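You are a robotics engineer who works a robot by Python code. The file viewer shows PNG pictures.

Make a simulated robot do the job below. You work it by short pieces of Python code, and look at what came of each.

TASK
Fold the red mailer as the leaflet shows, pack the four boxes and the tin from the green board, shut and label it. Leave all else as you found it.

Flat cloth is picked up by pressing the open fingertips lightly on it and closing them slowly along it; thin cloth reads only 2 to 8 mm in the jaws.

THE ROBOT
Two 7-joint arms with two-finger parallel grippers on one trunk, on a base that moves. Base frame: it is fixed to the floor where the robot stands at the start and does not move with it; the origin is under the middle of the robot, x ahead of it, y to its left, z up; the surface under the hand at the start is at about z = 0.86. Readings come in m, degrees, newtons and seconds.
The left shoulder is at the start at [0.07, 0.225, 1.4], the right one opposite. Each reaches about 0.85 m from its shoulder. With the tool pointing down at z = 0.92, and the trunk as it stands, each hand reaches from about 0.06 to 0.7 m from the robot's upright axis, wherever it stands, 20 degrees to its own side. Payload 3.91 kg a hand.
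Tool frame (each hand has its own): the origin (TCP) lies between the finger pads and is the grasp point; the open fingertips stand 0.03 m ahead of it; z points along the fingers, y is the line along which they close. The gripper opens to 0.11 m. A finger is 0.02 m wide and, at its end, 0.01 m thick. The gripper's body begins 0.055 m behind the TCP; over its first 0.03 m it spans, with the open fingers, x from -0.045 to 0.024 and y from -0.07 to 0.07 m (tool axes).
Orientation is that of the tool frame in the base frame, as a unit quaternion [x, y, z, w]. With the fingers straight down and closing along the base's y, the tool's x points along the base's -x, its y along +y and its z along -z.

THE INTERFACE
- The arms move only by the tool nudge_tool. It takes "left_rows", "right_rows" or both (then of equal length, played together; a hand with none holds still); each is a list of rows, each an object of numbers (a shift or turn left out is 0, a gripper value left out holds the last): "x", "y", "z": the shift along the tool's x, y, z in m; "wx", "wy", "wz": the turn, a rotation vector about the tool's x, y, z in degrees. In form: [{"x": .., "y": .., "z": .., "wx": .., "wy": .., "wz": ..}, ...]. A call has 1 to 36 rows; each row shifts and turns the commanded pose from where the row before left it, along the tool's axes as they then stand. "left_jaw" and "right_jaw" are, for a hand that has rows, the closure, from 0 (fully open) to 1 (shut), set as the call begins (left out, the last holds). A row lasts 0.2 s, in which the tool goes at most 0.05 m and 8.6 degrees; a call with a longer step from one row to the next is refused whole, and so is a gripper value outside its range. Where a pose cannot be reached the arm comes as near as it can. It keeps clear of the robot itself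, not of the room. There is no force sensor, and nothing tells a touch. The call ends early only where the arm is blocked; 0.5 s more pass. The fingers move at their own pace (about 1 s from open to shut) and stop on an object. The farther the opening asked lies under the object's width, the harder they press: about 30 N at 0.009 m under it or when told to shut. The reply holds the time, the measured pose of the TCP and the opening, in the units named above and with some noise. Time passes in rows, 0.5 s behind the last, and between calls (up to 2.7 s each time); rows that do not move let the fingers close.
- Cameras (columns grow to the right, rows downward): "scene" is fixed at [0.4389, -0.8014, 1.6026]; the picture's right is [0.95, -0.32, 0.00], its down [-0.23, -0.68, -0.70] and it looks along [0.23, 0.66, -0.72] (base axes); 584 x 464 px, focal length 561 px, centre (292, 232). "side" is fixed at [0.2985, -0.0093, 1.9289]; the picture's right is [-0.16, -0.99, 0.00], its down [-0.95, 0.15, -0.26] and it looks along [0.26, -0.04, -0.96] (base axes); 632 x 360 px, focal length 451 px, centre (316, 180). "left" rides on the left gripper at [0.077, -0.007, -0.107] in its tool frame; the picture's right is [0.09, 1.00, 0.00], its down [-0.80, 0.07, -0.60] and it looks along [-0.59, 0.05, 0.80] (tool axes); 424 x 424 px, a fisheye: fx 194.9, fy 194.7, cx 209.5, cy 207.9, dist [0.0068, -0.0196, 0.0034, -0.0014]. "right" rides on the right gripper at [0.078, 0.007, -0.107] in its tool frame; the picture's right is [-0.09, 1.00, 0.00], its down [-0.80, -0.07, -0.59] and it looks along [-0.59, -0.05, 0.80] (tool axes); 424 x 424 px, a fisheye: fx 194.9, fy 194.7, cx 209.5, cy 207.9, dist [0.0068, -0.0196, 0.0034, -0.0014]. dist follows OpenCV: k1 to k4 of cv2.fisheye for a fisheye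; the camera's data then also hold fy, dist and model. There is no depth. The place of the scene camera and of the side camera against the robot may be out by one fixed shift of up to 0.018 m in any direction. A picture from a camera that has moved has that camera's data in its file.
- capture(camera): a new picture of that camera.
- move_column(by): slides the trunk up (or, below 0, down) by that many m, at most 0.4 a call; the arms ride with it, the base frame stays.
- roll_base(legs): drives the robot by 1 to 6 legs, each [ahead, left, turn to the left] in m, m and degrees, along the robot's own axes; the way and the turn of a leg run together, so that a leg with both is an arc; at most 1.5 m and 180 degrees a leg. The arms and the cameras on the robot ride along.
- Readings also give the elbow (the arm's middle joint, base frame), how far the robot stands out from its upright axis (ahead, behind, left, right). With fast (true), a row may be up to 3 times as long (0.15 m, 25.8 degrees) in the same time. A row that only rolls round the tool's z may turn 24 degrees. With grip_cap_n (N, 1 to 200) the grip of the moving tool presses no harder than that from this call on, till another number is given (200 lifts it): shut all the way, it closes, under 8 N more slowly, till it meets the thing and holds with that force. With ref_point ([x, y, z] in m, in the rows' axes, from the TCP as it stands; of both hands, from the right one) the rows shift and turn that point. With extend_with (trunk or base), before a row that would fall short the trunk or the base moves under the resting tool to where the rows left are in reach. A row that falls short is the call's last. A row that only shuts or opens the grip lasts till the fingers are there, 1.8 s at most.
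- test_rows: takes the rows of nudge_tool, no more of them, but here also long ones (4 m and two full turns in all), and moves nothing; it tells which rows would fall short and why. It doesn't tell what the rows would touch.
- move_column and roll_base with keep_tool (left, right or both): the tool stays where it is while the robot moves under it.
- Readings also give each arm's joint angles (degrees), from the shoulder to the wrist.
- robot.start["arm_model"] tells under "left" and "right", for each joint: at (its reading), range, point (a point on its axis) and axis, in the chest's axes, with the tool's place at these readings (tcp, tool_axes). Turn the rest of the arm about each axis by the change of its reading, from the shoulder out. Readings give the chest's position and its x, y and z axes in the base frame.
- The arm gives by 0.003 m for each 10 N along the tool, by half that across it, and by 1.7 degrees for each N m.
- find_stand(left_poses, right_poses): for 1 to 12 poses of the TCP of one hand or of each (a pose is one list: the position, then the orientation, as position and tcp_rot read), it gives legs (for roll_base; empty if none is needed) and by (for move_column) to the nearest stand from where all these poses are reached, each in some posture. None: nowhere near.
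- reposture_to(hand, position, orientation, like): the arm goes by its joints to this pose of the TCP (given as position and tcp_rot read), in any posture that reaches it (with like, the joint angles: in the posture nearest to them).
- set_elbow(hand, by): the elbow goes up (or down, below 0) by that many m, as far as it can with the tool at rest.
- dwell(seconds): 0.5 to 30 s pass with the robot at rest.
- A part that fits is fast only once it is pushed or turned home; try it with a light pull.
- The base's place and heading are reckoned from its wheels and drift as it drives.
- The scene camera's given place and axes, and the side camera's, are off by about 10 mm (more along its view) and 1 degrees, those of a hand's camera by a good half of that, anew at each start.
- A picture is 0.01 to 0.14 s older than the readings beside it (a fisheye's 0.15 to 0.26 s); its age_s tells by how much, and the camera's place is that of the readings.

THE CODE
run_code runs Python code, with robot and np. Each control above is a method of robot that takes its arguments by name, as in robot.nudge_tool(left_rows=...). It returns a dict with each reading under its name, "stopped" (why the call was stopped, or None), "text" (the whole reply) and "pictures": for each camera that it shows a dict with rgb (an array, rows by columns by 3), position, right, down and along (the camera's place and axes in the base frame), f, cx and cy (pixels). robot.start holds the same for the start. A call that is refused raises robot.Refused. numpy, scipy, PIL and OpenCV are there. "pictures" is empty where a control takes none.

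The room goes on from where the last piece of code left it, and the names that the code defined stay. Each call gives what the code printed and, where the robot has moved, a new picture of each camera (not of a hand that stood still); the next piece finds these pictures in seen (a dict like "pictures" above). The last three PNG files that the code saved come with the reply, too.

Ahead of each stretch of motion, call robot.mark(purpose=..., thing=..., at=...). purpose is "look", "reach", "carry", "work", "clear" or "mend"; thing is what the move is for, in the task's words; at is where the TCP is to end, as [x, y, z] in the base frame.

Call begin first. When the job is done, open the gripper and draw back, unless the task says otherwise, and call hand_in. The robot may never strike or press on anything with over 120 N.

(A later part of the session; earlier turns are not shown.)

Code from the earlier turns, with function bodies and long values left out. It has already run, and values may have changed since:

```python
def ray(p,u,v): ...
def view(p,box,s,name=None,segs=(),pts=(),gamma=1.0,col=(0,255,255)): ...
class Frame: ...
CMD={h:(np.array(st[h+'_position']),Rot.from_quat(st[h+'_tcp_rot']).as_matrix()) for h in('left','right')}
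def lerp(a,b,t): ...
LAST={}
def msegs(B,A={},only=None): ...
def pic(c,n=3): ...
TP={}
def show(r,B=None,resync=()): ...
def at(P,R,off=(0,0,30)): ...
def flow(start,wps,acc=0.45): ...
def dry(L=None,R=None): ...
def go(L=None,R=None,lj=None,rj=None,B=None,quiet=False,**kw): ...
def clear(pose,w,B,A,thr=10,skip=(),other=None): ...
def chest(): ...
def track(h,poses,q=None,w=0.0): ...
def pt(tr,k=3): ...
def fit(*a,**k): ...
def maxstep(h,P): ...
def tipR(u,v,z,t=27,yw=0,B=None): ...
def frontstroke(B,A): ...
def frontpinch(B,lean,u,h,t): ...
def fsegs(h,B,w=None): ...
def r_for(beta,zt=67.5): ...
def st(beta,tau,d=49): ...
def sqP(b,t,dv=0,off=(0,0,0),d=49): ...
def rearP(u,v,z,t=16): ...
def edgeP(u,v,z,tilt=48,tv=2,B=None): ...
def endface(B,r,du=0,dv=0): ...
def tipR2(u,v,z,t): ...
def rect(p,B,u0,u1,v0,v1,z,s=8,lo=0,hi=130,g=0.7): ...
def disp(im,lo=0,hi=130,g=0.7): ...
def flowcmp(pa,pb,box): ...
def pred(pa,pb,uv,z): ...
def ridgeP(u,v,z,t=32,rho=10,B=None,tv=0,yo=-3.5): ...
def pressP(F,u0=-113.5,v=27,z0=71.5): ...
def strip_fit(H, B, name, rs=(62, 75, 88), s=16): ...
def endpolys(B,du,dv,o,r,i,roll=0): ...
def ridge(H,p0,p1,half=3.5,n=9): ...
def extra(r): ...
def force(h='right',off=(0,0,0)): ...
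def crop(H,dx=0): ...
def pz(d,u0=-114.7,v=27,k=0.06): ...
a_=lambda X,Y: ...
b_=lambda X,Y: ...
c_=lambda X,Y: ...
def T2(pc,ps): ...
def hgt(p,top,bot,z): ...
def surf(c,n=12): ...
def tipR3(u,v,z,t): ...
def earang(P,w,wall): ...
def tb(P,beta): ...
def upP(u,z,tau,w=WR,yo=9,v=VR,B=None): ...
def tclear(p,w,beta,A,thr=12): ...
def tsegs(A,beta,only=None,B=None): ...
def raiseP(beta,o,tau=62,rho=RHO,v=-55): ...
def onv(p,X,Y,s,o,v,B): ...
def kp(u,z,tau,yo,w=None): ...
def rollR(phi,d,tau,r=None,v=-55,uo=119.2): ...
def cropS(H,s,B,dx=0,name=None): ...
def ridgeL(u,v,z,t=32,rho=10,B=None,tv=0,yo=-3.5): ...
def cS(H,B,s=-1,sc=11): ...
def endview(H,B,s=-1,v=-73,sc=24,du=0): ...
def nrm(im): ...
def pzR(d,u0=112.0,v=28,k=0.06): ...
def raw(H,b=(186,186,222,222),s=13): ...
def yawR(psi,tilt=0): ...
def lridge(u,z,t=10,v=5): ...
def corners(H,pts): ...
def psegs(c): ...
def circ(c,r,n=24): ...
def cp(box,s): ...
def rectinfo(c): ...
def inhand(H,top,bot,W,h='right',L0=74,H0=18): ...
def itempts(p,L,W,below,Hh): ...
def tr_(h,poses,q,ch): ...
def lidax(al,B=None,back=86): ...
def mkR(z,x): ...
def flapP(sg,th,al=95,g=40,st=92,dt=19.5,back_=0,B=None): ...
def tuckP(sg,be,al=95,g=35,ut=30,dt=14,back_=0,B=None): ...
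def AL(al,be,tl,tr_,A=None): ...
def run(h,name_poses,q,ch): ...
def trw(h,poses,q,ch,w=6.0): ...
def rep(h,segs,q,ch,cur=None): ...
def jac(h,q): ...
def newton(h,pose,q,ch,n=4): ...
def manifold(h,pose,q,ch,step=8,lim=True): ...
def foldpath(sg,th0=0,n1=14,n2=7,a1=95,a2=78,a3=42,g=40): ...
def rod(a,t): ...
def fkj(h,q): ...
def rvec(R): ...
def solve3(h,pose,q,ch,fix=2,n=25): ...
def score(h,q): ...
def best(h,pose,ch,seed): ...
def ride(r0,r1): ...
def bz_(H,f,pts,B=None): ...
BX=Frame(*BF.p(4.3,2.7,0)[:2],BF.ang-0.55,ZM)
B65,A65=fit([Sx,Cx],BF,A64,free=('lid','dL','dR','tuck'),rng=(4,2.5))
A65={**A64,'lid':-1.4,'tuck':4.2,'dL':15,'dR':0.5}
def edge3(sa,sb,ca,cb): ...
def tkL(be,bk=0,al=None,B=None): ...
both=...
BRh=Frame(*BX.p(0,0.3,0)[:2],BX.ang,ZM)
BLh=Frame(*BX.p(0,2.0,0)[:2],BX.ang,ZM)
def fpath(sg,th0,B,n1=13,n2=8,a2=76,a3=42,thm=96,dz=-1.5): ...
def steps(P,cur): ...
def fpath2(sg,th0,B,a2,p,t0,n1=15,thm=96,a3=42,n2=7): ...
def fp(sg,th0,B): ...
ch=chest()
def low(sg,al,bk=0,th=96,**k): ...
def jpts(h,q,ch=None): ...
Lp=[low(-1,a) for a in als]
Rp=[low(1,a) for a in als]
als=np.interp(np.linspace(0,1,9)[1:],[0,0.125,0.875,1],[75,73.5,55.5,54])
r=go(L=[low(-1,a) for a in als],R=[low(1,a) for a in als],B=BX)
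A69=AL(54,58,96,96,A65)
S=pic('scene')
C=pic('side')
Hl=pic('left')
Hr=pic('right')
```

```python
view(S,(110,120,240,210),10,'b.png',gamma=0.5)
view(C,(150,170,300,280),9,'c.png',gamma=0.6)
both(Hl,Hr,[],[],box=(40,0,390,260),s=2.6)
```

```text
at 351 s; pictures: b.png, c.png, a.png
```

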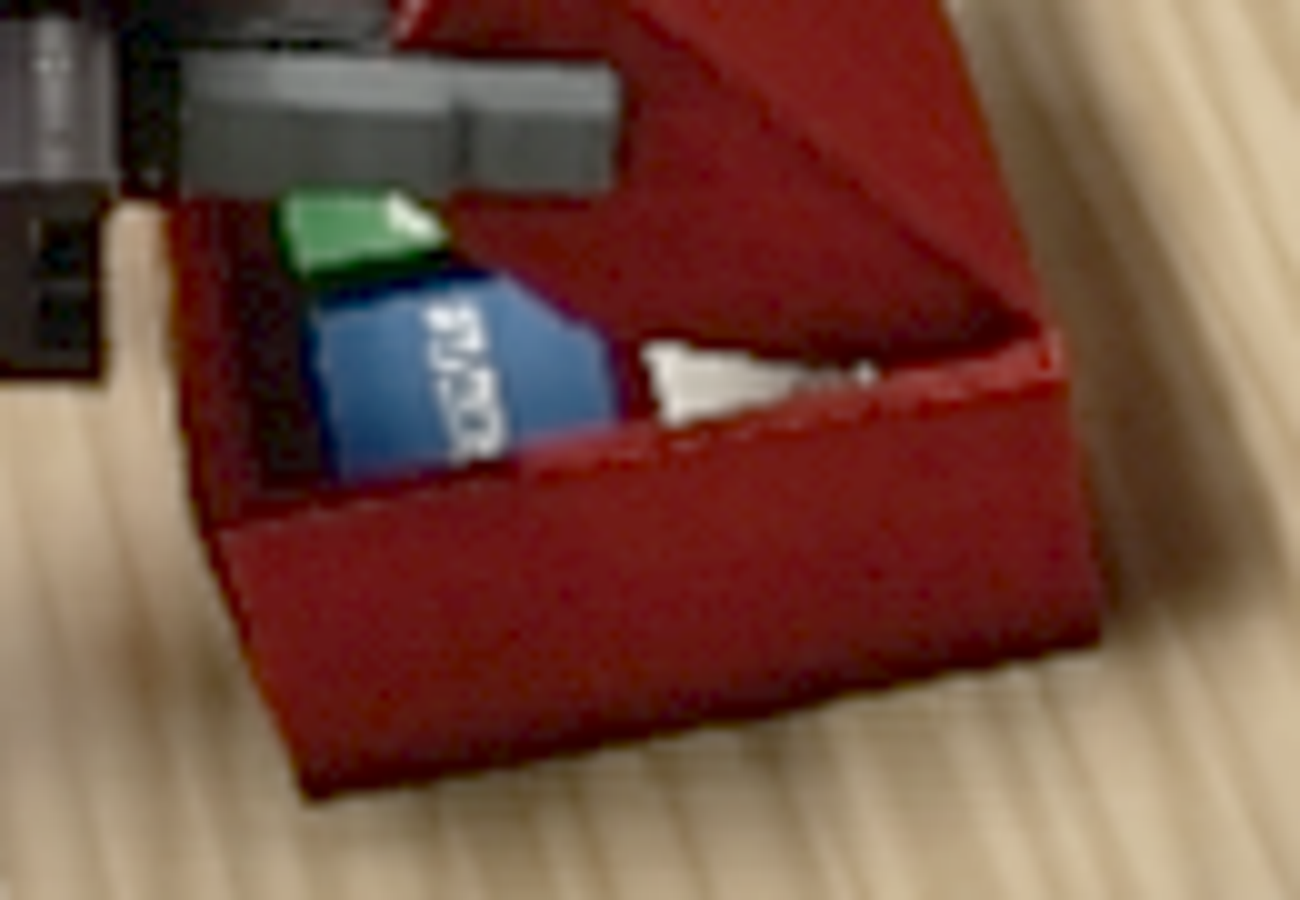

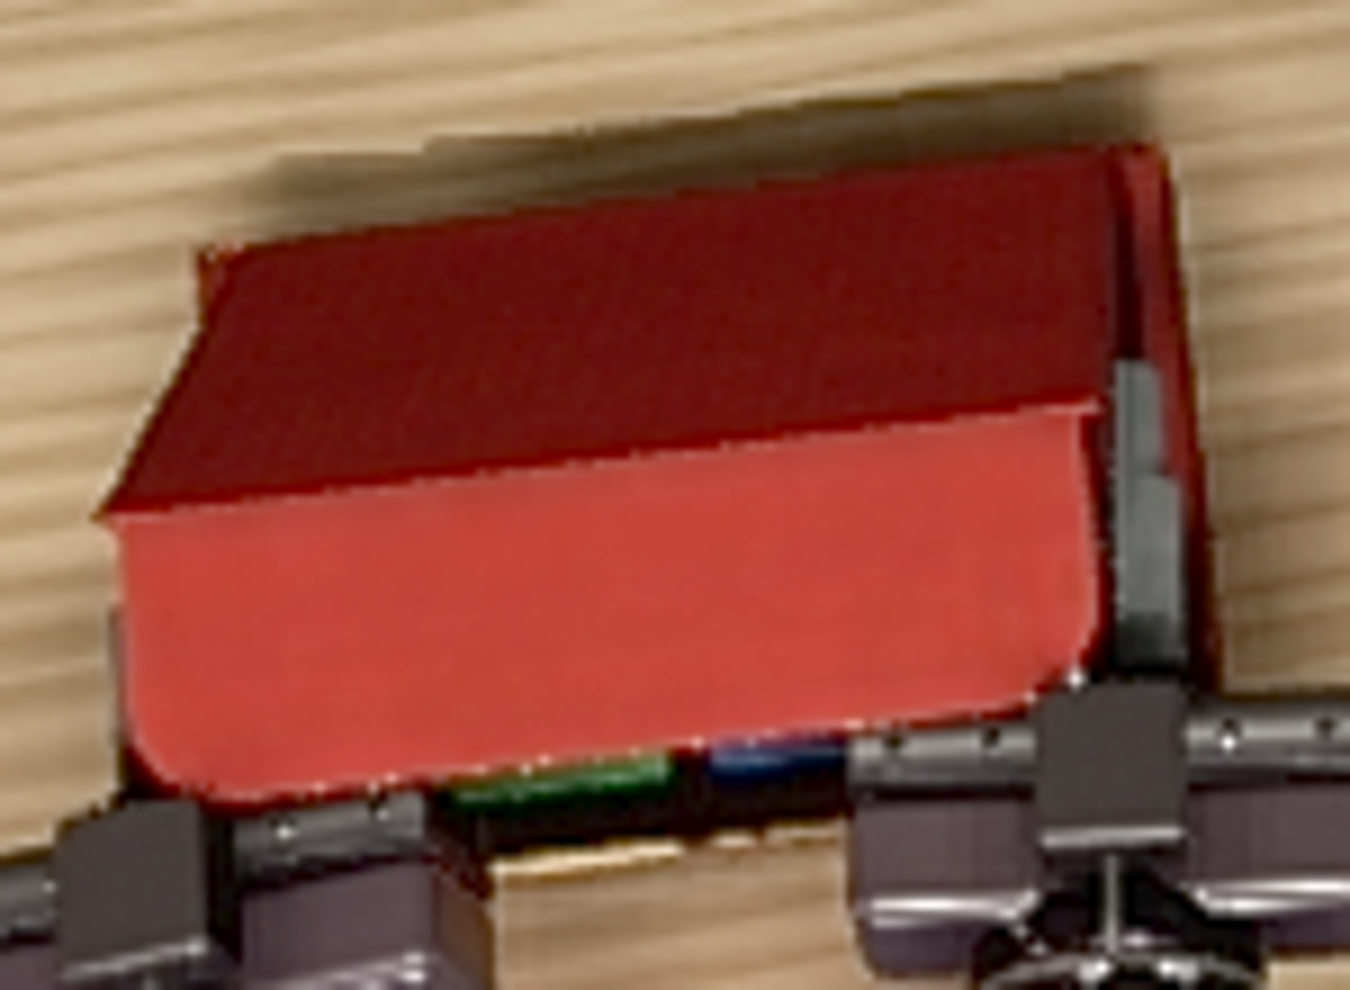

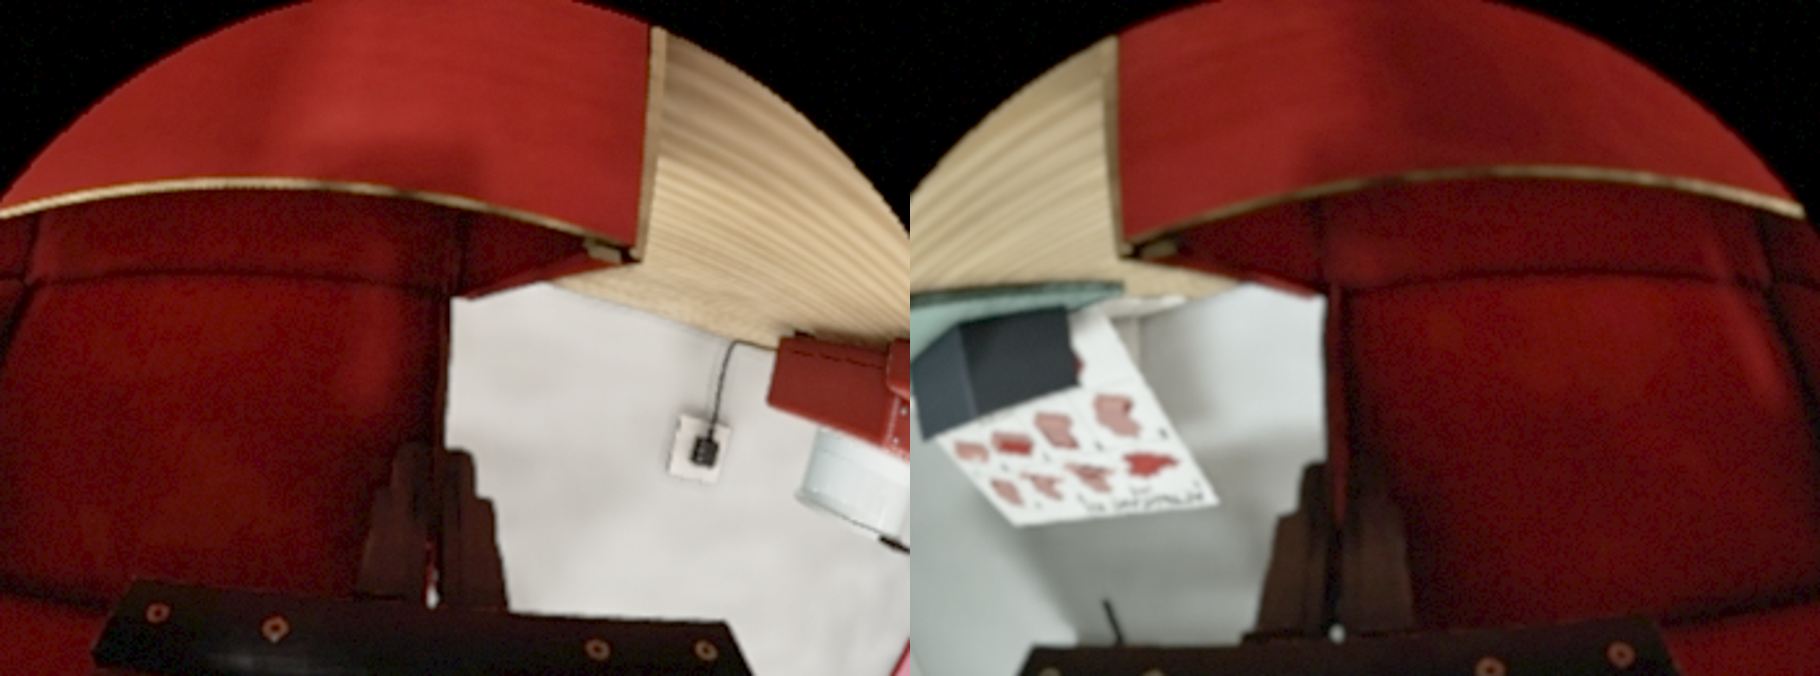

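```python
A70={**A69,'back':90,'lid':36,'front':88}
B70,A70=fit([S,C],Frame(B65.o[0]+0.005,B65.o[1],B65.ang,B65.o[2]),A70,free=('back','lid','tuck','front'),rng=(4,2.5,2))
print(B65.inv(B70.o))
def moved(Bh,B0,B1):
    d=B1.o-B0.o; return Frame(Bh.o[0]+d[0],Bh.o[1]+d[1],Bh.ang+B1.ang-B0.ang,Bh.o[2])
BL2=moved(BLh,B65,B70); BR2=moved(BRh,B65,B70)
both(Hl,Hr,msegs(BL2,A70),msegs(BR2,A70),box=(40,0,390,260),s=2.6)
view(S,(60,20,280,220),5,'b.png',msegs(B70,A70),gamma=0.6)
view(C,(110,140,330,320),5,'c.png',msegs(B70,A70),gamma=0.7)
```

```text
fit [495.97 154.75  -3.03] {'back': np.float64(91.2), 'lid': np.float64(35.1), 'tuck': np.float64(59.0), 'front': np.float64(82.7)} n [333, 331] med 0.63
[0.0815111  8.48495895 0.        ]
at 351 s; pictures: a.png, b.png, c.png
```

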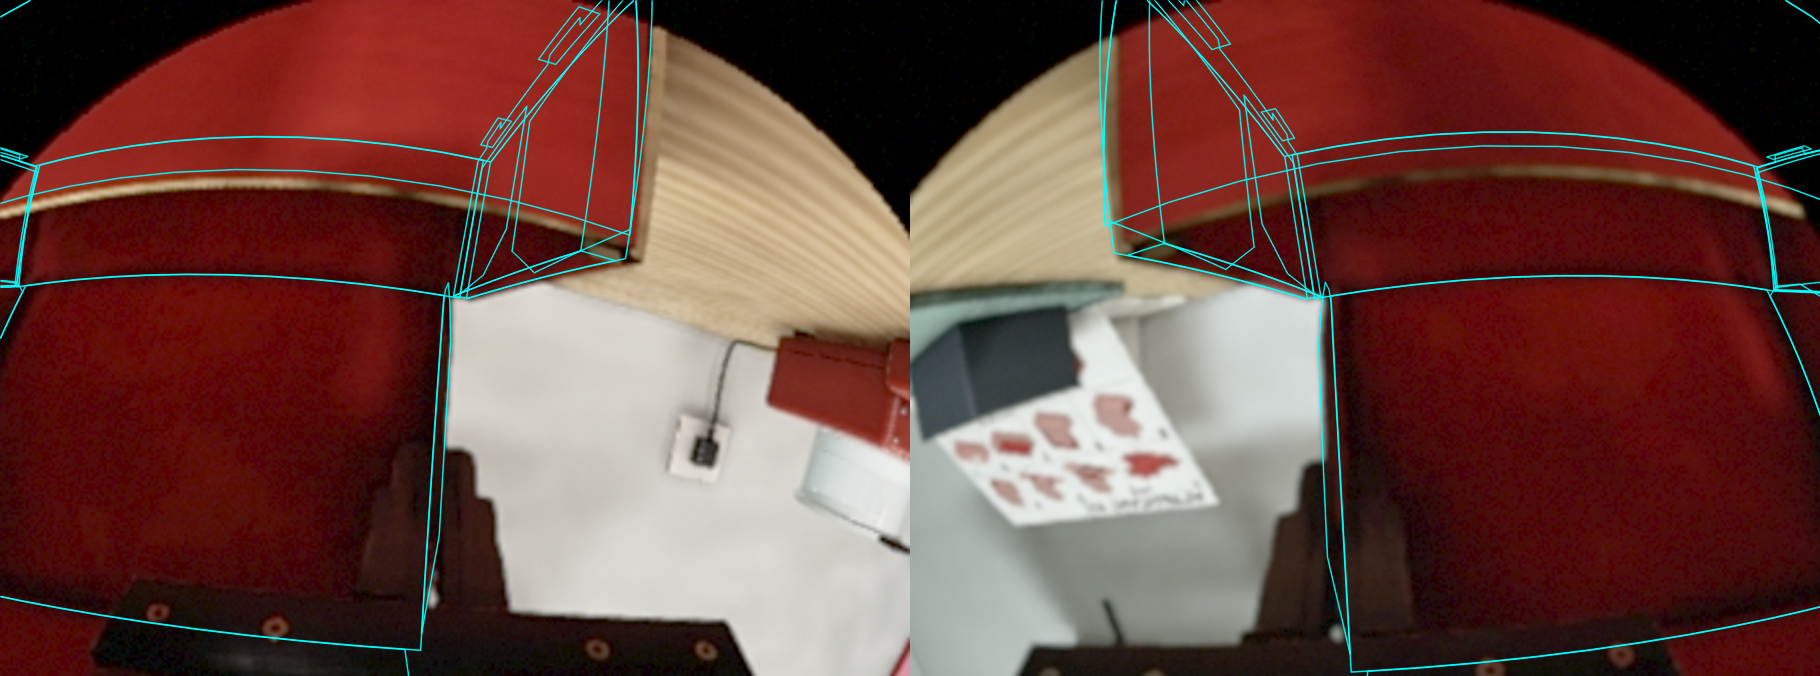

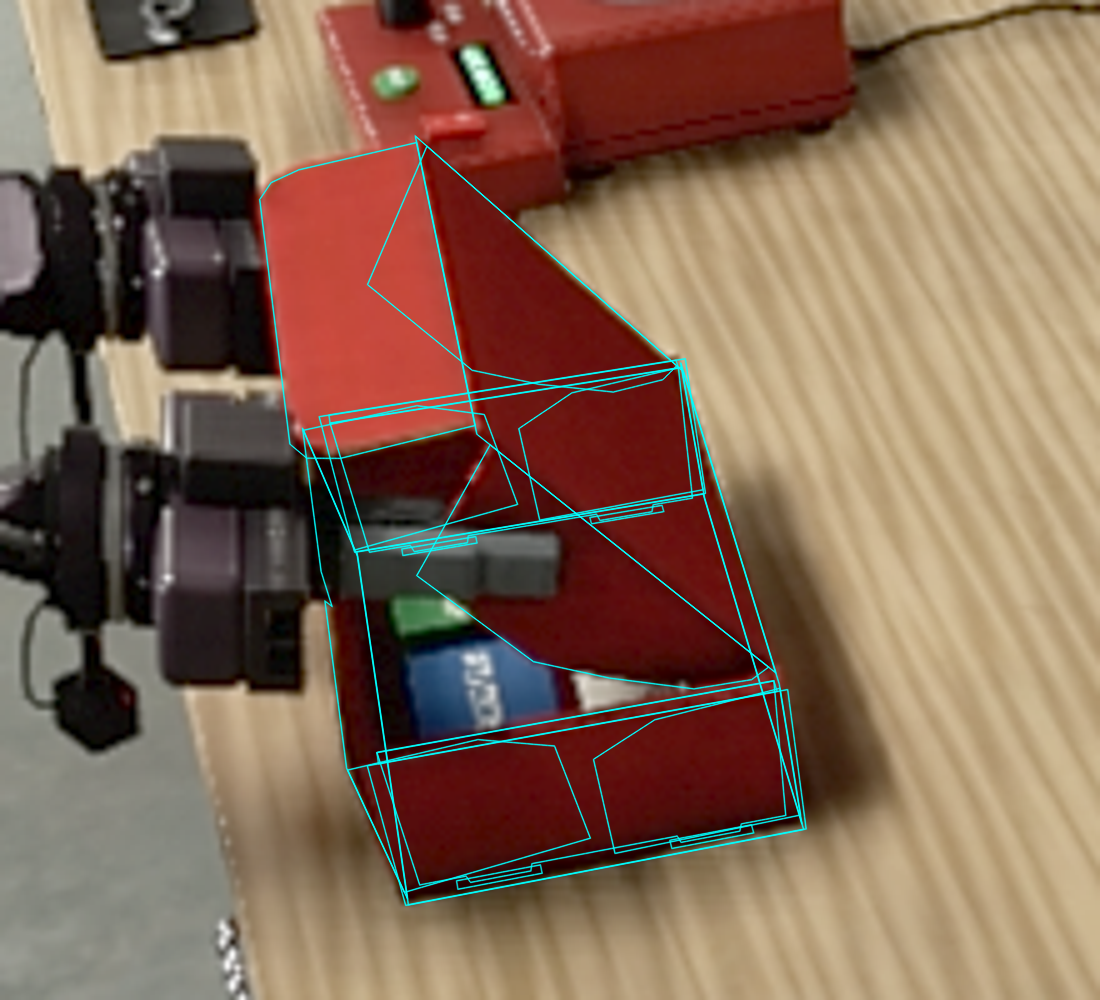

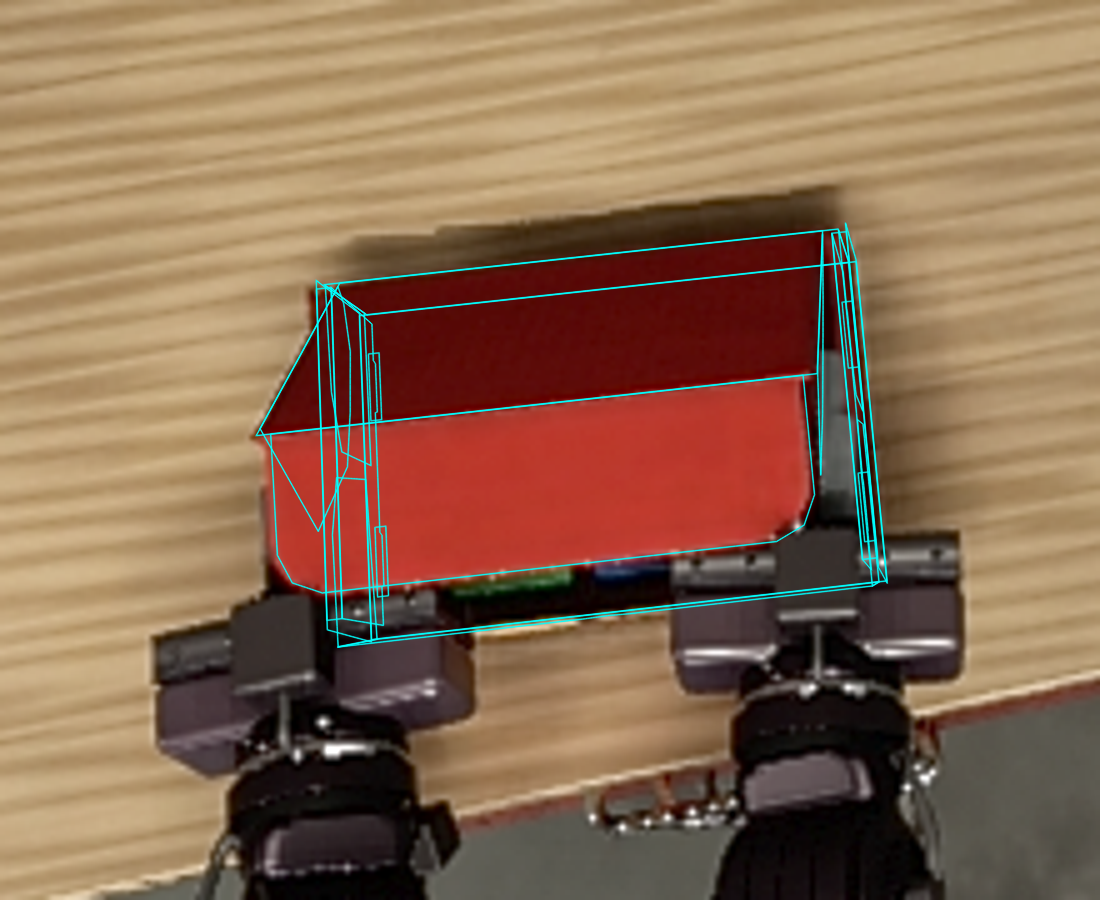

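```python
als=[53,50.5,47.5,44.8,42.8,42]
Lp=[low(-1,a) for a in als]; Rp=[low(1,a) for a in als]
print(dry(L=Lp,R=Rp))
r=go(L=Lp,R=Rp,B=BX)
A71={**A70,'back':91,'lid':47,'front':86}
S=pic('scene');C=pic('side');Hl=pic('left');Hr=pic('right')
B71,A71=fit([S,C],B70,A71,free=('back','lid','tuck'),rng=(4,2.5,2))
BL2=moved(BLh,B65,B71); BR2=moved(BRh,B65,B71)
both(Hl,Hr,msegs(BL2,A71),msegs(BR2,A71),box=(40,0,390,260),s=2.6)
view(S,(60,20,280,220),5,'b.png',msegs(B71,A71),gamma=0.6)
view(S,(110,120,240,210),10,'c.png',gamma=0.5)
```

```text
every row is in reach
left pos [0.4625 0.2566 0.9781] ('box', [-103.6, -29.8, 117.1]) err [-0.2 -1.3  1.5] rot [ 0.6 -0.  -0.4] w 0.0021 q [17.6, 23.7, -80.3, 79.6, 71.2, -15.1, 39.2]
right pos [0.455  0.049  0.9795] ('box', [104.1, -28.9, 118.5]) err [0.7 1.2 2.9] rot [ 0.4 -0.  -0.3] w 0.002 q [13.5, 20.2, -75.2, 79.5, 72.8, -13.2, 34.4]
t 352.6 chest [-0.0555, 0.1584, 1.3898] base [-0.0637, 0.155, -0.5]
fit [490.15 154.13  -2.2 ] {'back': np.float64(86.0), 'lid': np.float64(52.8), 'tuck': np.float64(56.2)} n [248, 338] med 0.9
at 353 s; pictures: scene, right, left, side, a.png, b.png, c.png
```

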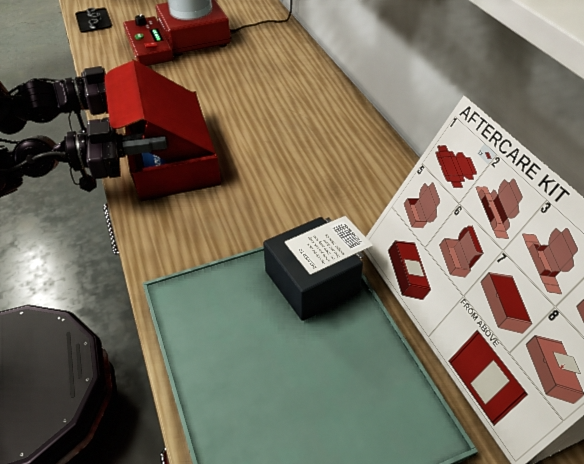

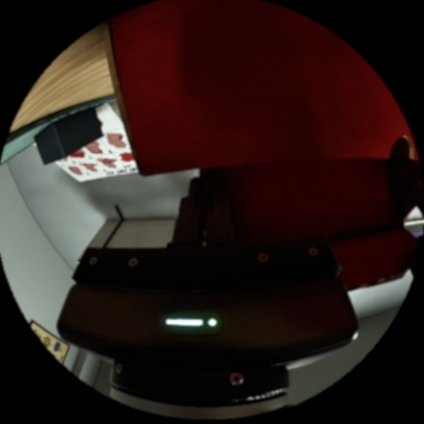

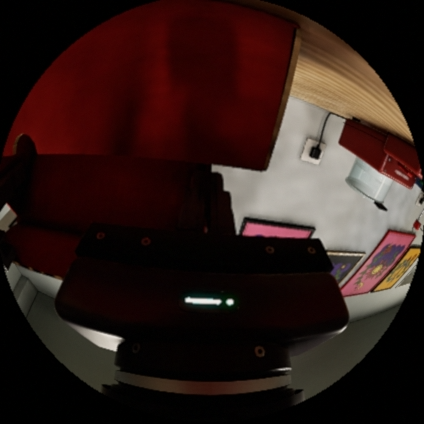

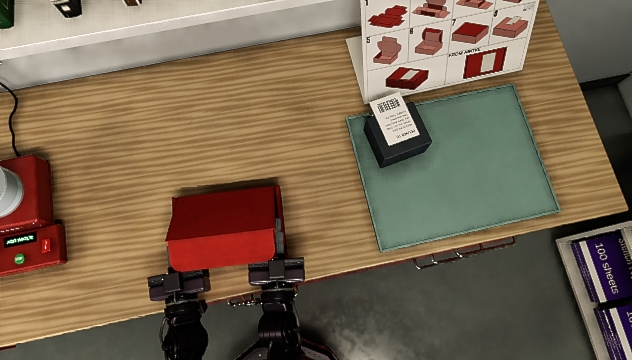

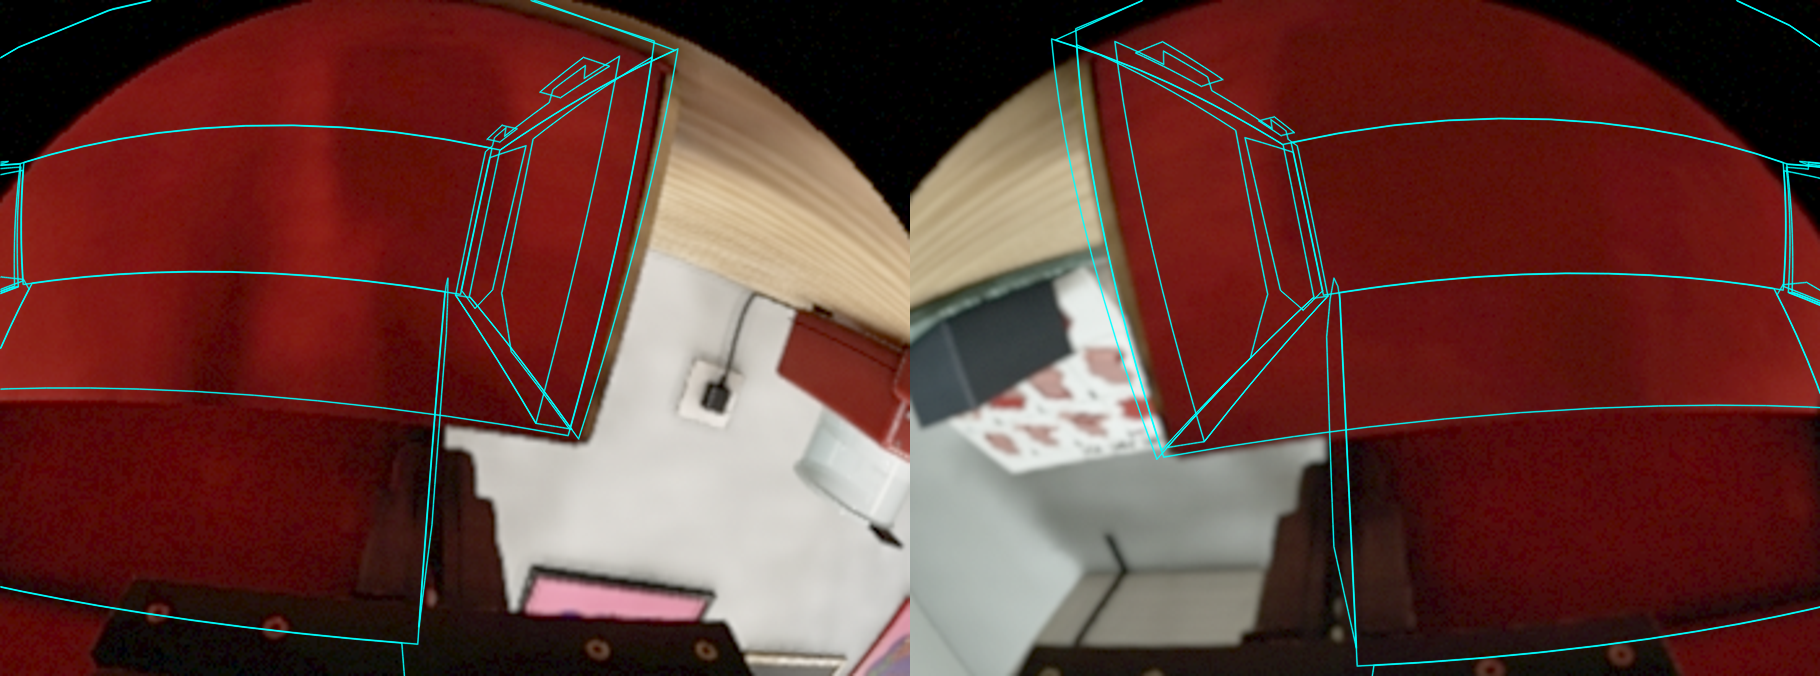

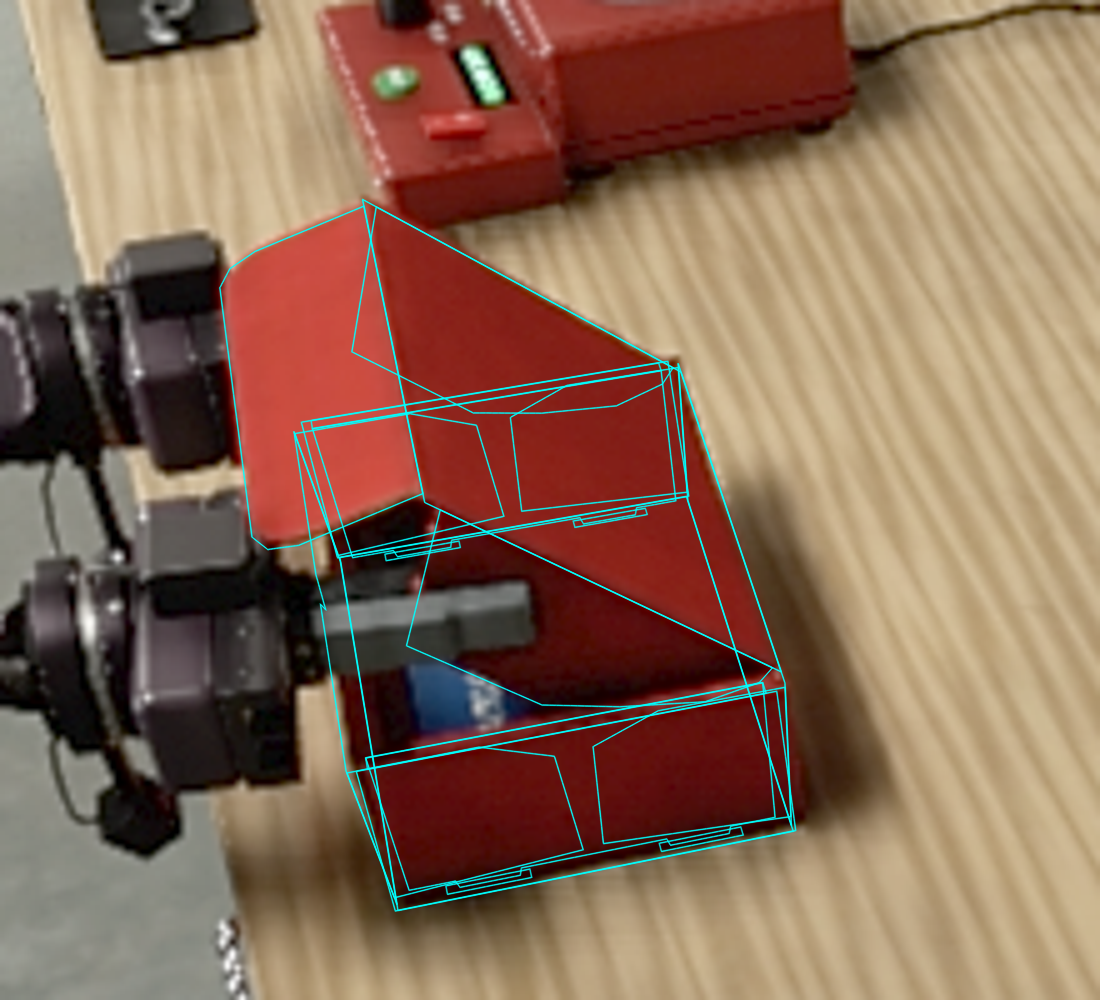

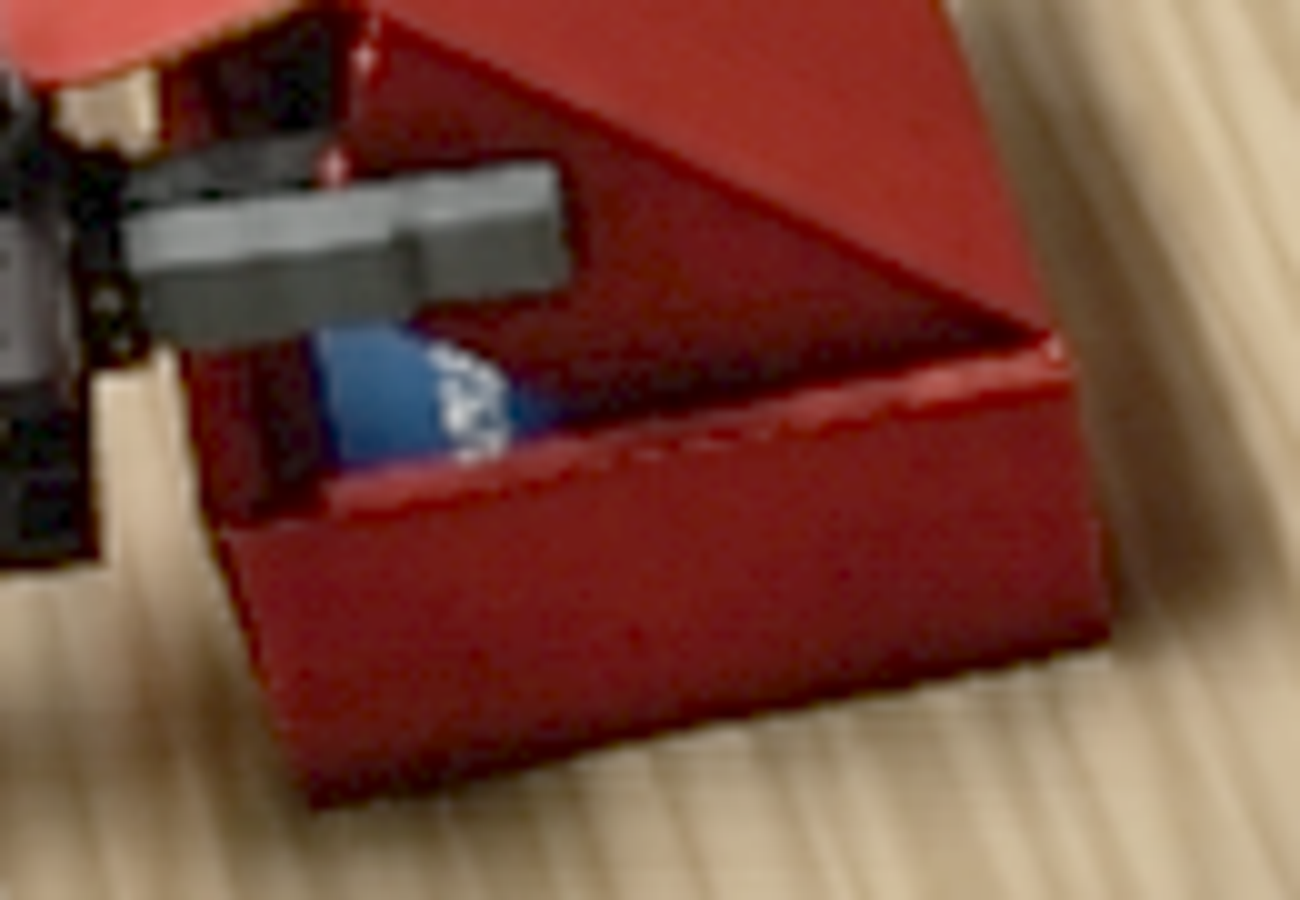

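```python
A72={**A71,'back':91,'lid':47.5,'front':88,'tuck':57}
for H,Bh,nm in((Hl,BLh,'L'),(Hr,BRh,'R')):
    for px,uu in (((265,170.4),-114.5),((296,27),-114.5)) if nm=='L' else (((143,176),114.5),((110.5,22),114.5)):
        o,d=H['position'],ray(H,np.array(px)); d=d if np.ndim(d)==1 and len(d)==3 else d[1]
        ob=Bh.inv(np.array(o)); db=np.array(d)@Bh.M
        print(nm,'cam',np.round(ob,1),[np.round(ob+db*(v-ob[1])/db[1],1).tolist() for v in(-76,-72,-68)])
Bq,Aq=fit([S,C],B70,A72,free=('lid','tuck'),rng=(2.5,2))
print(B65.inv(Bq.o))
```

```text
Traceback (most recent call last):
  File "code311", line 4, in <module>
    o,d=H['position'],ray(H,np.array(px)); d=d if np.ndim(d)==1 and len(d)==3 else d[1]
                      ~~~^^^^^^^^^^^^^^^^
TypeError: ray() missing 1 required positional argument: 'v'
at 353 s; pictures: none, as the robot has not moved
```

```python
for H,Bh,nm in((Hl,BLh,'L'),(Hr,BRh,'R')):
    for px in (((265,170.4),(296,27)) if nm=='L' else ((143,176),(110.5,22))):
        o,d=H['position'],ray(H,*px); d=d if np.ndim(d)==1 and len(d)==3 else d[1]
        ob=Bh.inv(np.array(o)); db=np.array(d)@Bh.M
        print(nm,'cam',np.round(ob,1),[np.round(ob+db*(v-ob[1])/db[1],1).tolist() for v in(-76,-72,-68)])
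Bq,Aq=fit([S,C],B70,A72,free=('lid','tuck'),rng=(2.5,2))
print(B65.inv(Bq.o))
```

```text
L cam [ -84.1 -147.1   40.3] [[-117.9, -76.0, 68.6], [-119.8, -72.0, 70.2], [-121.7, -68.0, 71.8]]
L cam [ -84.1 -147.1   40.3] [[-115.2, -76.0, 6.1], [-116.9, -72.0, 4.2], [-118.7, -68.0, 2.3]]
R cam [  80.1 -135.9   43. ] [[114.3, -76.0, 68.3], [116.6, -72.0, 70.0], [118.9, -68.0, 71.6]]
R cam [  80.1 -135.9   43. ] [[111.7, -76.0, 9.2], [113.8, -72.0, 7.0], [115.9, -68.0, 4.7]]
fit [495.81 153.87  -2.6 ] {'lid': np.float64(47.9), 'tuck': np.float64(56.1)} n [248, 358] med 1.07
[0.97098487 8.36160256 0.        ]
at 353 s; pictures: none, as the robot has not moved
```

```python
def offv(B,dv,du=0): 
    o=B.o+(B.v*dv+B.u*du)/1000; return Frame(o[0],o[1],B.ang,B.o[2])
BR3=offv(BRh,8.4); BL3=offv(BLh,8.4); B72=offv(B65,8.4)
def AM3(al,be,tl=90,tr=90): return {**A65,'back':91,'front':84,'lid':89-al,'tuck':be,'dL':tl,'dR':tr}
def vP(al,be,a1,a2,u0=0,side=1,g1=0,g2=0,bk=0,B=None,back=91):
    B=B or BR3; H,s,n=lidax(al,B,back); b=np.radians(be); t=np.cos(b)*s+np.sin(b)*n; m=np.sin(b)*s-np.cos(b)*n
    K=H+(150*s+u0*B.u)/1000; P1=K+(-a1*s-(1.5+g1)*n)/1000; P2=K+(a2*t+(1.5+g2)*m)/1000
    e=P1-P2; w=np.linalg.norm(e); e/=w; z=np.cross(e,B.u); z*=-np.sign(z[2])
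    return at((P1+P2)/2-z*bk/1000,mkR(z,side*B.u)),w
for al,be in((41.5,57),(38,80),(33,100),(28,112),(17,108)):
    p,w=vP(al,be,36,34); print(al,be,round(w*1000,1),'tool',round(np.degrees(np.arctan2(-p[1][2,2],p[1][:,2]@BR3.v))),np.round(BR3.inv(p[0]),1))
qr=np.array(LAST['r']['right_joint angles']); ch=chest()
def bshift(p,B,d): return (p[0]+B.M@np.array(d,float)/1000,p[1])
Aq=AM3(41.5,57,96,89)
for side in(1,-1):
    G,w=vP(41.5,57,36,34,side=side,g2=2); G1=vP(41.5,57,36,34,side=side,g2=2,bk=55)[0]
    p1=low(1,42,58); p2=bshift(low(1,42,72),BR3,(45,0,25))
    mid=lerp(p2,G1,0.5); mid=(BR3.p(135,-75,240),mid[1])
    path=flow(CMD['right'],[(p1,0.1,0.01),(p2,0.14,0.03),(mid,0.22,0.08),(G1,0.2,0.03),(G,0.06)])
    print(side,len(path),maxstep([CMD['right']]+path) if maxstep.__code__.co_argcount==1 else maxstep(CMD['right'],path))
    sq=[vP(a,b,36,34,side=side)[0] for a,b in((40,68),(38,80),(35,90),(33,100),(28,112),(22,112),(17,108))]
    t=track('right',path+sq); pt(t,2)
    for i,p in enumerate(path):
        c=clear(p,0.024 if i<7 else 0.064,BR3,Aq,thr=8,other=(TP['left'],0.003))
        if c: print(i,c)
```

```text
41.5 57 63.0 tool 104 [ -0.  -33.  182.3]
38 80 55.6 tool 89 [ -0.  -42.2 170. ]
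33 100 47.3 tool 75 [  0.  -50.7 155.1]
28 112 41.7 tool 64 [  0.  -56.9 141.8]
17 108 43.6 tool 55 [  0.  -68.8 115.9]
Traceback (most recent call last):
  File "code313", line 20, in <module>
    print(side,len(path),maxstep([CMD['right']]+path) if maxstep.__code__.co_argcount==1 else maxstep(CMD['right'],path))
                                                                                              ~~~~~~~^^^^^^^^^^^^^^^^^^^
  File "code47", line 26, in maxstep
    rs=rows_of(CMD[h],P); return round(max(np.linalg.norm([r_['x'],r_['y'],r_['z']]) for r_ in rs),3),round(max(np.linalg.norm([r_['wx'],r_['wy'],r_['wz']]) for r_ in rs),1)
               ~~~^^^
TypeError: unhashable type: 'numpy.ndarray'
at 353 s; pictures: none, as the robot has not moved
```

```python
PP_={}
for side in(1,-1):
    G,w=vP(41.5,57,36,34,side=side,g2=2); G1=vP(41.5,57,36,34,side=side,g2=2,bk=55)[0]
    p1=low(1,42,58); p2=bshift(low(1,42,72),BR3,(45,0,25))
    mid=lerp(p2,G1,0.5); mid=(BR3.p(135,-75,240),mid[1])
    path=flow(CMD['right'],[(p1,0.1,0.01),(p2,0.14,0.03),(mid,0.22,0.08),(G1,0.2,0.03),(G,0.06)])
    print(side,len(path),maxstep('right',path))
    sq=[vP(a,b,36,34,side=side)[0] for a,b in((40,68),(38,80),(35,90),(33,100),(28,112),(22,112),(17,108))]
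    t=track('right',path+sq); pt(t,2); PP_[side]=(path,sq)
    for i,p in enumerate(path):
        c=clear(p,0.024 if i<7 else 0.064,BR3,Aq,thr=8,other=(TP['left'],0.003))
        if c: print(i,c)
    print(dry(R=path+sq[1::2]))
```

```text
1 26 (np.float64(0.027), np.float64(7.8))
   [12, 21, -76, 81, 74, -13, 34] 0.0 0.0
   [8, 22, -78, 86, 79, -11, 30] 0.0 0.0
   [8, 35, -79, 101, 78, -15, 27] 0.0 0.0
   [12, 48, -79, 115, 63, -26, 24] 0.0 0.0
   [19, 60, -75, 124, 39, -38, 32] 0.0 0.0
   [29, 67, -66, 129, -4, -42, 57] 0.0 0.0
   [43, 63, -60, 125, -43, -35, 76] 0.0 0.0
   [55, 52, -62, 115, -65, -26, 81] 0.0 0.0
   [64, 39, -65, 101, -79, -18, 78] 0.0 0.0
   [78, 26, -78, 84, -83, -6, 72] 0.0 0.0
   [90, 10, -98, 64, -83, 15, 62] 0.0 0.0
   [93, -8, -118, 42, -83, 35, 50] 0.0 0.0
   [91, -7, -117, 44, -81, 33, 52] 0.0 0.0
   [91, 1, -113, 61, -73, 18, 64] 0.0 0.0
   [92, 7, -113, 80, -65, -3, 76] 0.0 0.0
   [91, 8, -119, 92, -60, -26, 86] 0.0 0.0
   [87, 5, -123, 94, -57, -39, 90] 0.0 0.0
   [87, 5, -123, 94, -57, -39, 90] 0.0 0.0
0 {'tip/dR': 5.6, 'fing/dR': 5.1}
1 {'tip/dR': 5.1}
7 {'tip/tuck': 3.8}
25 {'tip/lid': 1.7, 'tip/tuck': 3.8}
every row is in reach
-1 25 (np.float64(0.028), np.float64(7.7))
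   [12, 21, -76, 81, 74, -13, 34] 0.0 0.0
   [8, 22, -78, 86, 79, -11, 30] 0.0 0.0
   [7, 31, -77, 99, 81, -16, 27] 0.0 0.0
   [4, 25, -68, 107, 83, -28, 18] 0.0 0.0
   [-3, 8, -51, 112, 83, -32, 1] 0.0 0.0
   [-5, -19, -34, 112, 83, -28, -20] 0.0 0.0
   [-3, -22, -29, 111, 83, -33, -17] 18.2 10.4
   [2, -22, -27, 106, 83, -42, -8] 37.0 20.3
   [10, -22, -24, 96, 83, -55, 5] 55.6 27.3
   [29, -7, -26, 85, 0, -114, 109] 22.1 7.9
   [35, -17, -16, 70, 0, -114, 114] 27.6 7.1
   [34, -18, -14, 67, 0, -114, 115] 18.1 4.2
   [33, -17, -14, 67, 0, -114, 115] 10.3 2.4
   [23, -11, -24, 83, -1, -108, 120] 0.0 0.0
   [17, -1, -35, 93, 1, -96, 127] 0.0 0.0
   [20, 15, -57, 99, 11, -81, 140] 0.0 0.0
   [23, 19, -64, 98, 15, -78, 143] 0.0 0.0
0 {'tip/dR': 5.6, 'fing/dR': 5.1}
1 {'tip/dR': 5.1}
24 {'tip/lid': 1.7, 'tip/tuck': 3.8}
right hand would fall short: row 11, 12, 13, 14, 15, 16, 17, 18, 19, 20, 21, 22, 23, 24, 25, 26, 27, 28 (row 11: the arm would meet the robot's body; short by 0.012 m and 7.0 degrees; another posture of the arm reaches the last pose; with extend_with the robot looks for a place from which the rows are in reach)
at 353 s; pictures: scene, side
```

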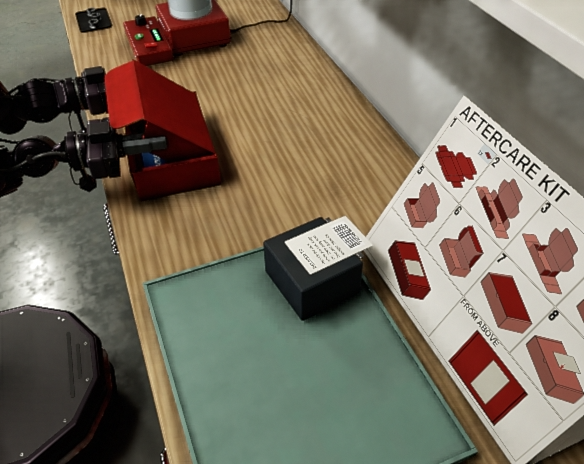

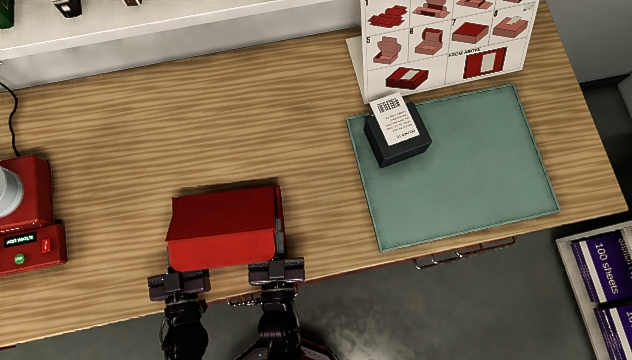

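```python
for u0,a1,a2 in((0,32,35),(20,32,35),(20,28,36)):
    G,w=vP(41.5,57,a1,a2,u0=u0,g2=2); G1=bshift((G[0],lerp(G,low(1,42),0.06)[1]),BR3,(8,-3,42))
    p1=low(1,42,60); p2=bshift(low(1,42,76),BR3,(45,0,15))
    mid=lerp(p2,G1,0.5); mid=(BR3.p(140,-85,232),mid[1])
    path=flow(CMD['right'],[(p1,0.1,0.01),(p2,0.14,0.025),(mid,0.22,0.08),(G1,0.2,0.03),(G,0.06)])
    print(u0,a1,a2,round(w*1000,1),len(path),maxstep('right',path))
    sq=[vP(a,b,a1,a2,u0=u0)[0] for a,b in((40,68),(38,80),(35,90),(33,100),(28,112),(22,112),(17,108))]
    t=track('right',path+sq); pt(t,3); print('elbow,wrist',np.round(jpts('right',t[len(path)-1][0])[[3,5]],3).tolist())
    for i,p in enumerate(path):
        c=clear(p,0.024 if i<7 else 0.062,BR3,Aq,thr=10,other=(TP['left'],0.003))
        if c: print(i,c)
    M=manifold('right',G,t[len(path)-1][0],ch); print([np.round(m).astype(int).tolist() for m in M[::4]])
```

```text
0 32 35 61.3 25 (np.float64(0.027), np.float64(7.6))
   [12, 21, -76, 81, 74, -13, 34] 0.0 0.0
   [7, 26, -79, 90, 80, -11, 30] 0.0 0.0
   [11, 47, -80, 113, 65, -24, 24] 0.0 0.0
   [22, 64, -73, 127, 26, -40, 39] 0.0 0.0
   [40, 64, -61, 127, -37, -37, 73] 0.0 0.0
   [57, 46, -63, 112, -70, -27, 81] 0.0 0.0
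   [73, 28, -74, 90, -83, -12, 75] 0.0 0.0
   [88, 7, -98, 63, -83, 12, 62] 0.0 0.0
   [87, -3, -108, 47, -83, 21, 53] 0.0 0.0
   [88, 10, -108, 84, -69, -12, 76] 0.0 0.0
   [84, 8, -118, 95, -60, -46, 88] 0.0 0.0
   [82, 7, -121, 95, -59, -50, 89] 0.0 0.0
elbow,wrist [[0.306, -0.036, 1.37], [0.504, 0.145, 1.229]]
0 {'body/tuck': 8.4, 'tip/dR': 5.7, 'fing/dR': 5.1}
1 {'tip/dR': 5.1}
7 {'tip/tuck': -0.2}
8 {'tip/tuck': 5.9}
23 {'tip/lid': 9.4}
24 {'tip/lid': 2.2, 'tip/tuck': 3.7}
[[108, -11, -149, 67, -34, 51, 91], [102, -7, -136, 61, -55, 45, 74], [94, -5, -121, 53, -73, 33, 60], [85, -3, -103, 45, -86, 16, 51]]
20 32 35 61.3 25 (np.float64(0.027), np.float64(7.6))
   [12, 21, -76, 81, 74, -13, 34] 0.0 0.0
   [7, 26, -79, 90, 80, -11, 30] 0.0 0.0
   [11, 47, -80, 113, 65, -24, 24] 0.0 0.0
   [22, 64, -73, 127, 26, -40, 39] 0.0 0.0
   [40, 65, -61, 127, -36, -37, 73] 0.0 0.0
   [56, 48, -63, 113, -70, -26, 80] 0.0 0.0
   [72, 30, -74, 91, -83, -12, 74] 0.0 0.0
   [88, 11, -98, 66, -83, 12, 62] 0.0 0.0
   [88, 1, -107, 52, -83, 19, 53] 0.0 0.0
   [87, 14, -107, 86, -69, -13, 74] 0.0 0.0
   [83, 12, -118, 98, -59, -47, 85] 0.0 0.0
   [82, 11, -120, 98, -57, -52, 86] 0.0 0.0
elbow,wrist [[0.308, -0.058, 1.371], [0.503, 0.125, 1.229]]
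0 {'body/tuck': 8.4, 'tip/dR': 5.7, 'fing/dR': 5.1}
1 {'tip/dR': 5.1}
7 {'tip/tuck': -0.2}
8 {'tip/tuck': 5.9}
23 {'tip/lid': 9.5}
24 {'tip/lid': 2.2, 'tip/tuck': 3.7}
[[109, -8, -149, 70, -34, 50, 89], [102, -4, -136, 64, -55, 43, 74], [94, -1, -120, 57, -73, 31, 60], [85, 1, -102, 50, -86, 15, 51]]
20 28 36 58.7 25 (np.float64(0.028), np.float64(7.6))
   [12, 21, -76, 81, 74, -13, 34] 0.0 0.0
   [7, 26, -79, 90, 80, -11, 30] 0.0 0.0
   [11, 46, -80, 113, 66, -24, 23] 0.0 0.0
   [22, 64, -74, 127, 29, -40, 36] 0.0 0.0
   [39, 65, -61, 128, -34, -39, 71] 0.0 0.0
   [55, 48, -62, 114, -69, -28, 80] 0.0 0.0
   [71, 31, -73, 94, -83, -14, 75] 0.0 0.0
   [88, 13, -96, 70, -83, 8, 64] 0.0 0.0
   [87, 4, -103, 57, -83, 14, 55] 0.0 0.0
   [86, 15, -107, 90, -69, -20, 77] 0.0 0.0
   [81, 12, -119, 99, -59, -57, 87] 0.0 0.0
   [80, 10, -122, 98, -56, -60, 88] 0.0 0.0
elbow,wrist [[0.308, -0.073, 1.368], [0.493, 0.125, 1.232]]
0 {'body/tuck': 8.3, 'tip/dR': 5.7, 'fing/dR': 5.1}
1 {'tip/dR': 5.1}
2 {'tip/dR': 9.7}
7 {'tip/tuck': 0.0}
8 {'tip/tuck': 5.4}
24 {'tip/lid': 2.8, 'tip/tuck': 4.3}
[[110, -7, -147, 73, -35, 46, 89], [103, -2, -133, 68, -56, 38, 75], [94, 2, -117, 62, -73, 26, 62], [84, 4, -98, 55, -86, 9, 54]]
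at 353 s; pictures: none, as the robot has not moved
```

```python
U0,a1,a2=20,29,36
G,w=vP(41.5,57,a1,a2,u0=U0,g2=2); G0=bshift(G,BR3,(0,0,12)); G1=bshift((G[0],lerp(G,low(1,42),0.06)[1]),BR3,(10,-3,44))
p1=low(1,42,64); p2=bshift(low(1,42,92),BR3,(55,0,15))
mid=lerp(p2,G1,0.5); mid=(BR3.p(145,-95,232),mid[1])
path=[CMD['right']]+flow(CMD['right'],[(p1,0.1,0.008),(p2,0.14,0.025),(mid,0.22,0.08),(G1,0.2,0.03),(G0,0.08)])
print(round(w*1000,1),len(path),maxstep('right',path))
bad=False
for i,p in enumerate(path):
    c=clear(p,w,BR3,Aq,thr=10,other=(TP['left'],0.003))
    if c: print(i,c); bad|=min(c.values())<4
d=dry(R=path); print(d)
if not bad and d.startswith('every'):
    robot.mark(purpose='reach',thing='red mailer lid and tuck',at=[float(x) for x in G[0]])
    r=go(R=path,rj=1-w/0.11,B=BR3)
    S=pic('scene');C=pic('side');Hr=pic('right')
    Aq=AM3(41.5,57,96,89)
    view(Hr,(60,20,360,300),4,'a.png',msegs(BR3,Aq),gamma=0.6)
    view(S,(60,20,280,220),5,'b.png',msegs(B72,Aq),gamma=0.6)
    view(S,(110,120,240,210),10,'c.png',gamma=0.5)
```

```text
59.5 26 (np.float64(0.028), np.float64(7.6))
0 {'tip/lid': 9.9, 'body/tuck': 5.2}
1 {'body/tuck': 8.4}
every row is in reach
left pos [0.4635 0.2548 0.9786] ('box', [-101.9, -37.4, 117.6]) err [ 1.6 -0.3  2. ] rot [ 0.2  0.4 -0.2] w 0.0021 q [18.2, 23.9, -81.3, 79.9, 71.8, -16.1, 38.9]
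right pos [0.4564 0.1321 1.061 ] ('box', [21.0, -39.6, 200.0]) err [ 1.  -1.6  2.4] rot [-0.   0.2 -0.1] w 0.059 q [89.5, 4.1, -104.3, 60.0, -83.1, 16.4, 57.3]
t 359.1 chest [-0.0535, 0.1574, 1.3916] base [-0.0637, 0.155, -0.5]
at 359 s; pictures: scene, right, left, side, a.png, b.png, c.png
```

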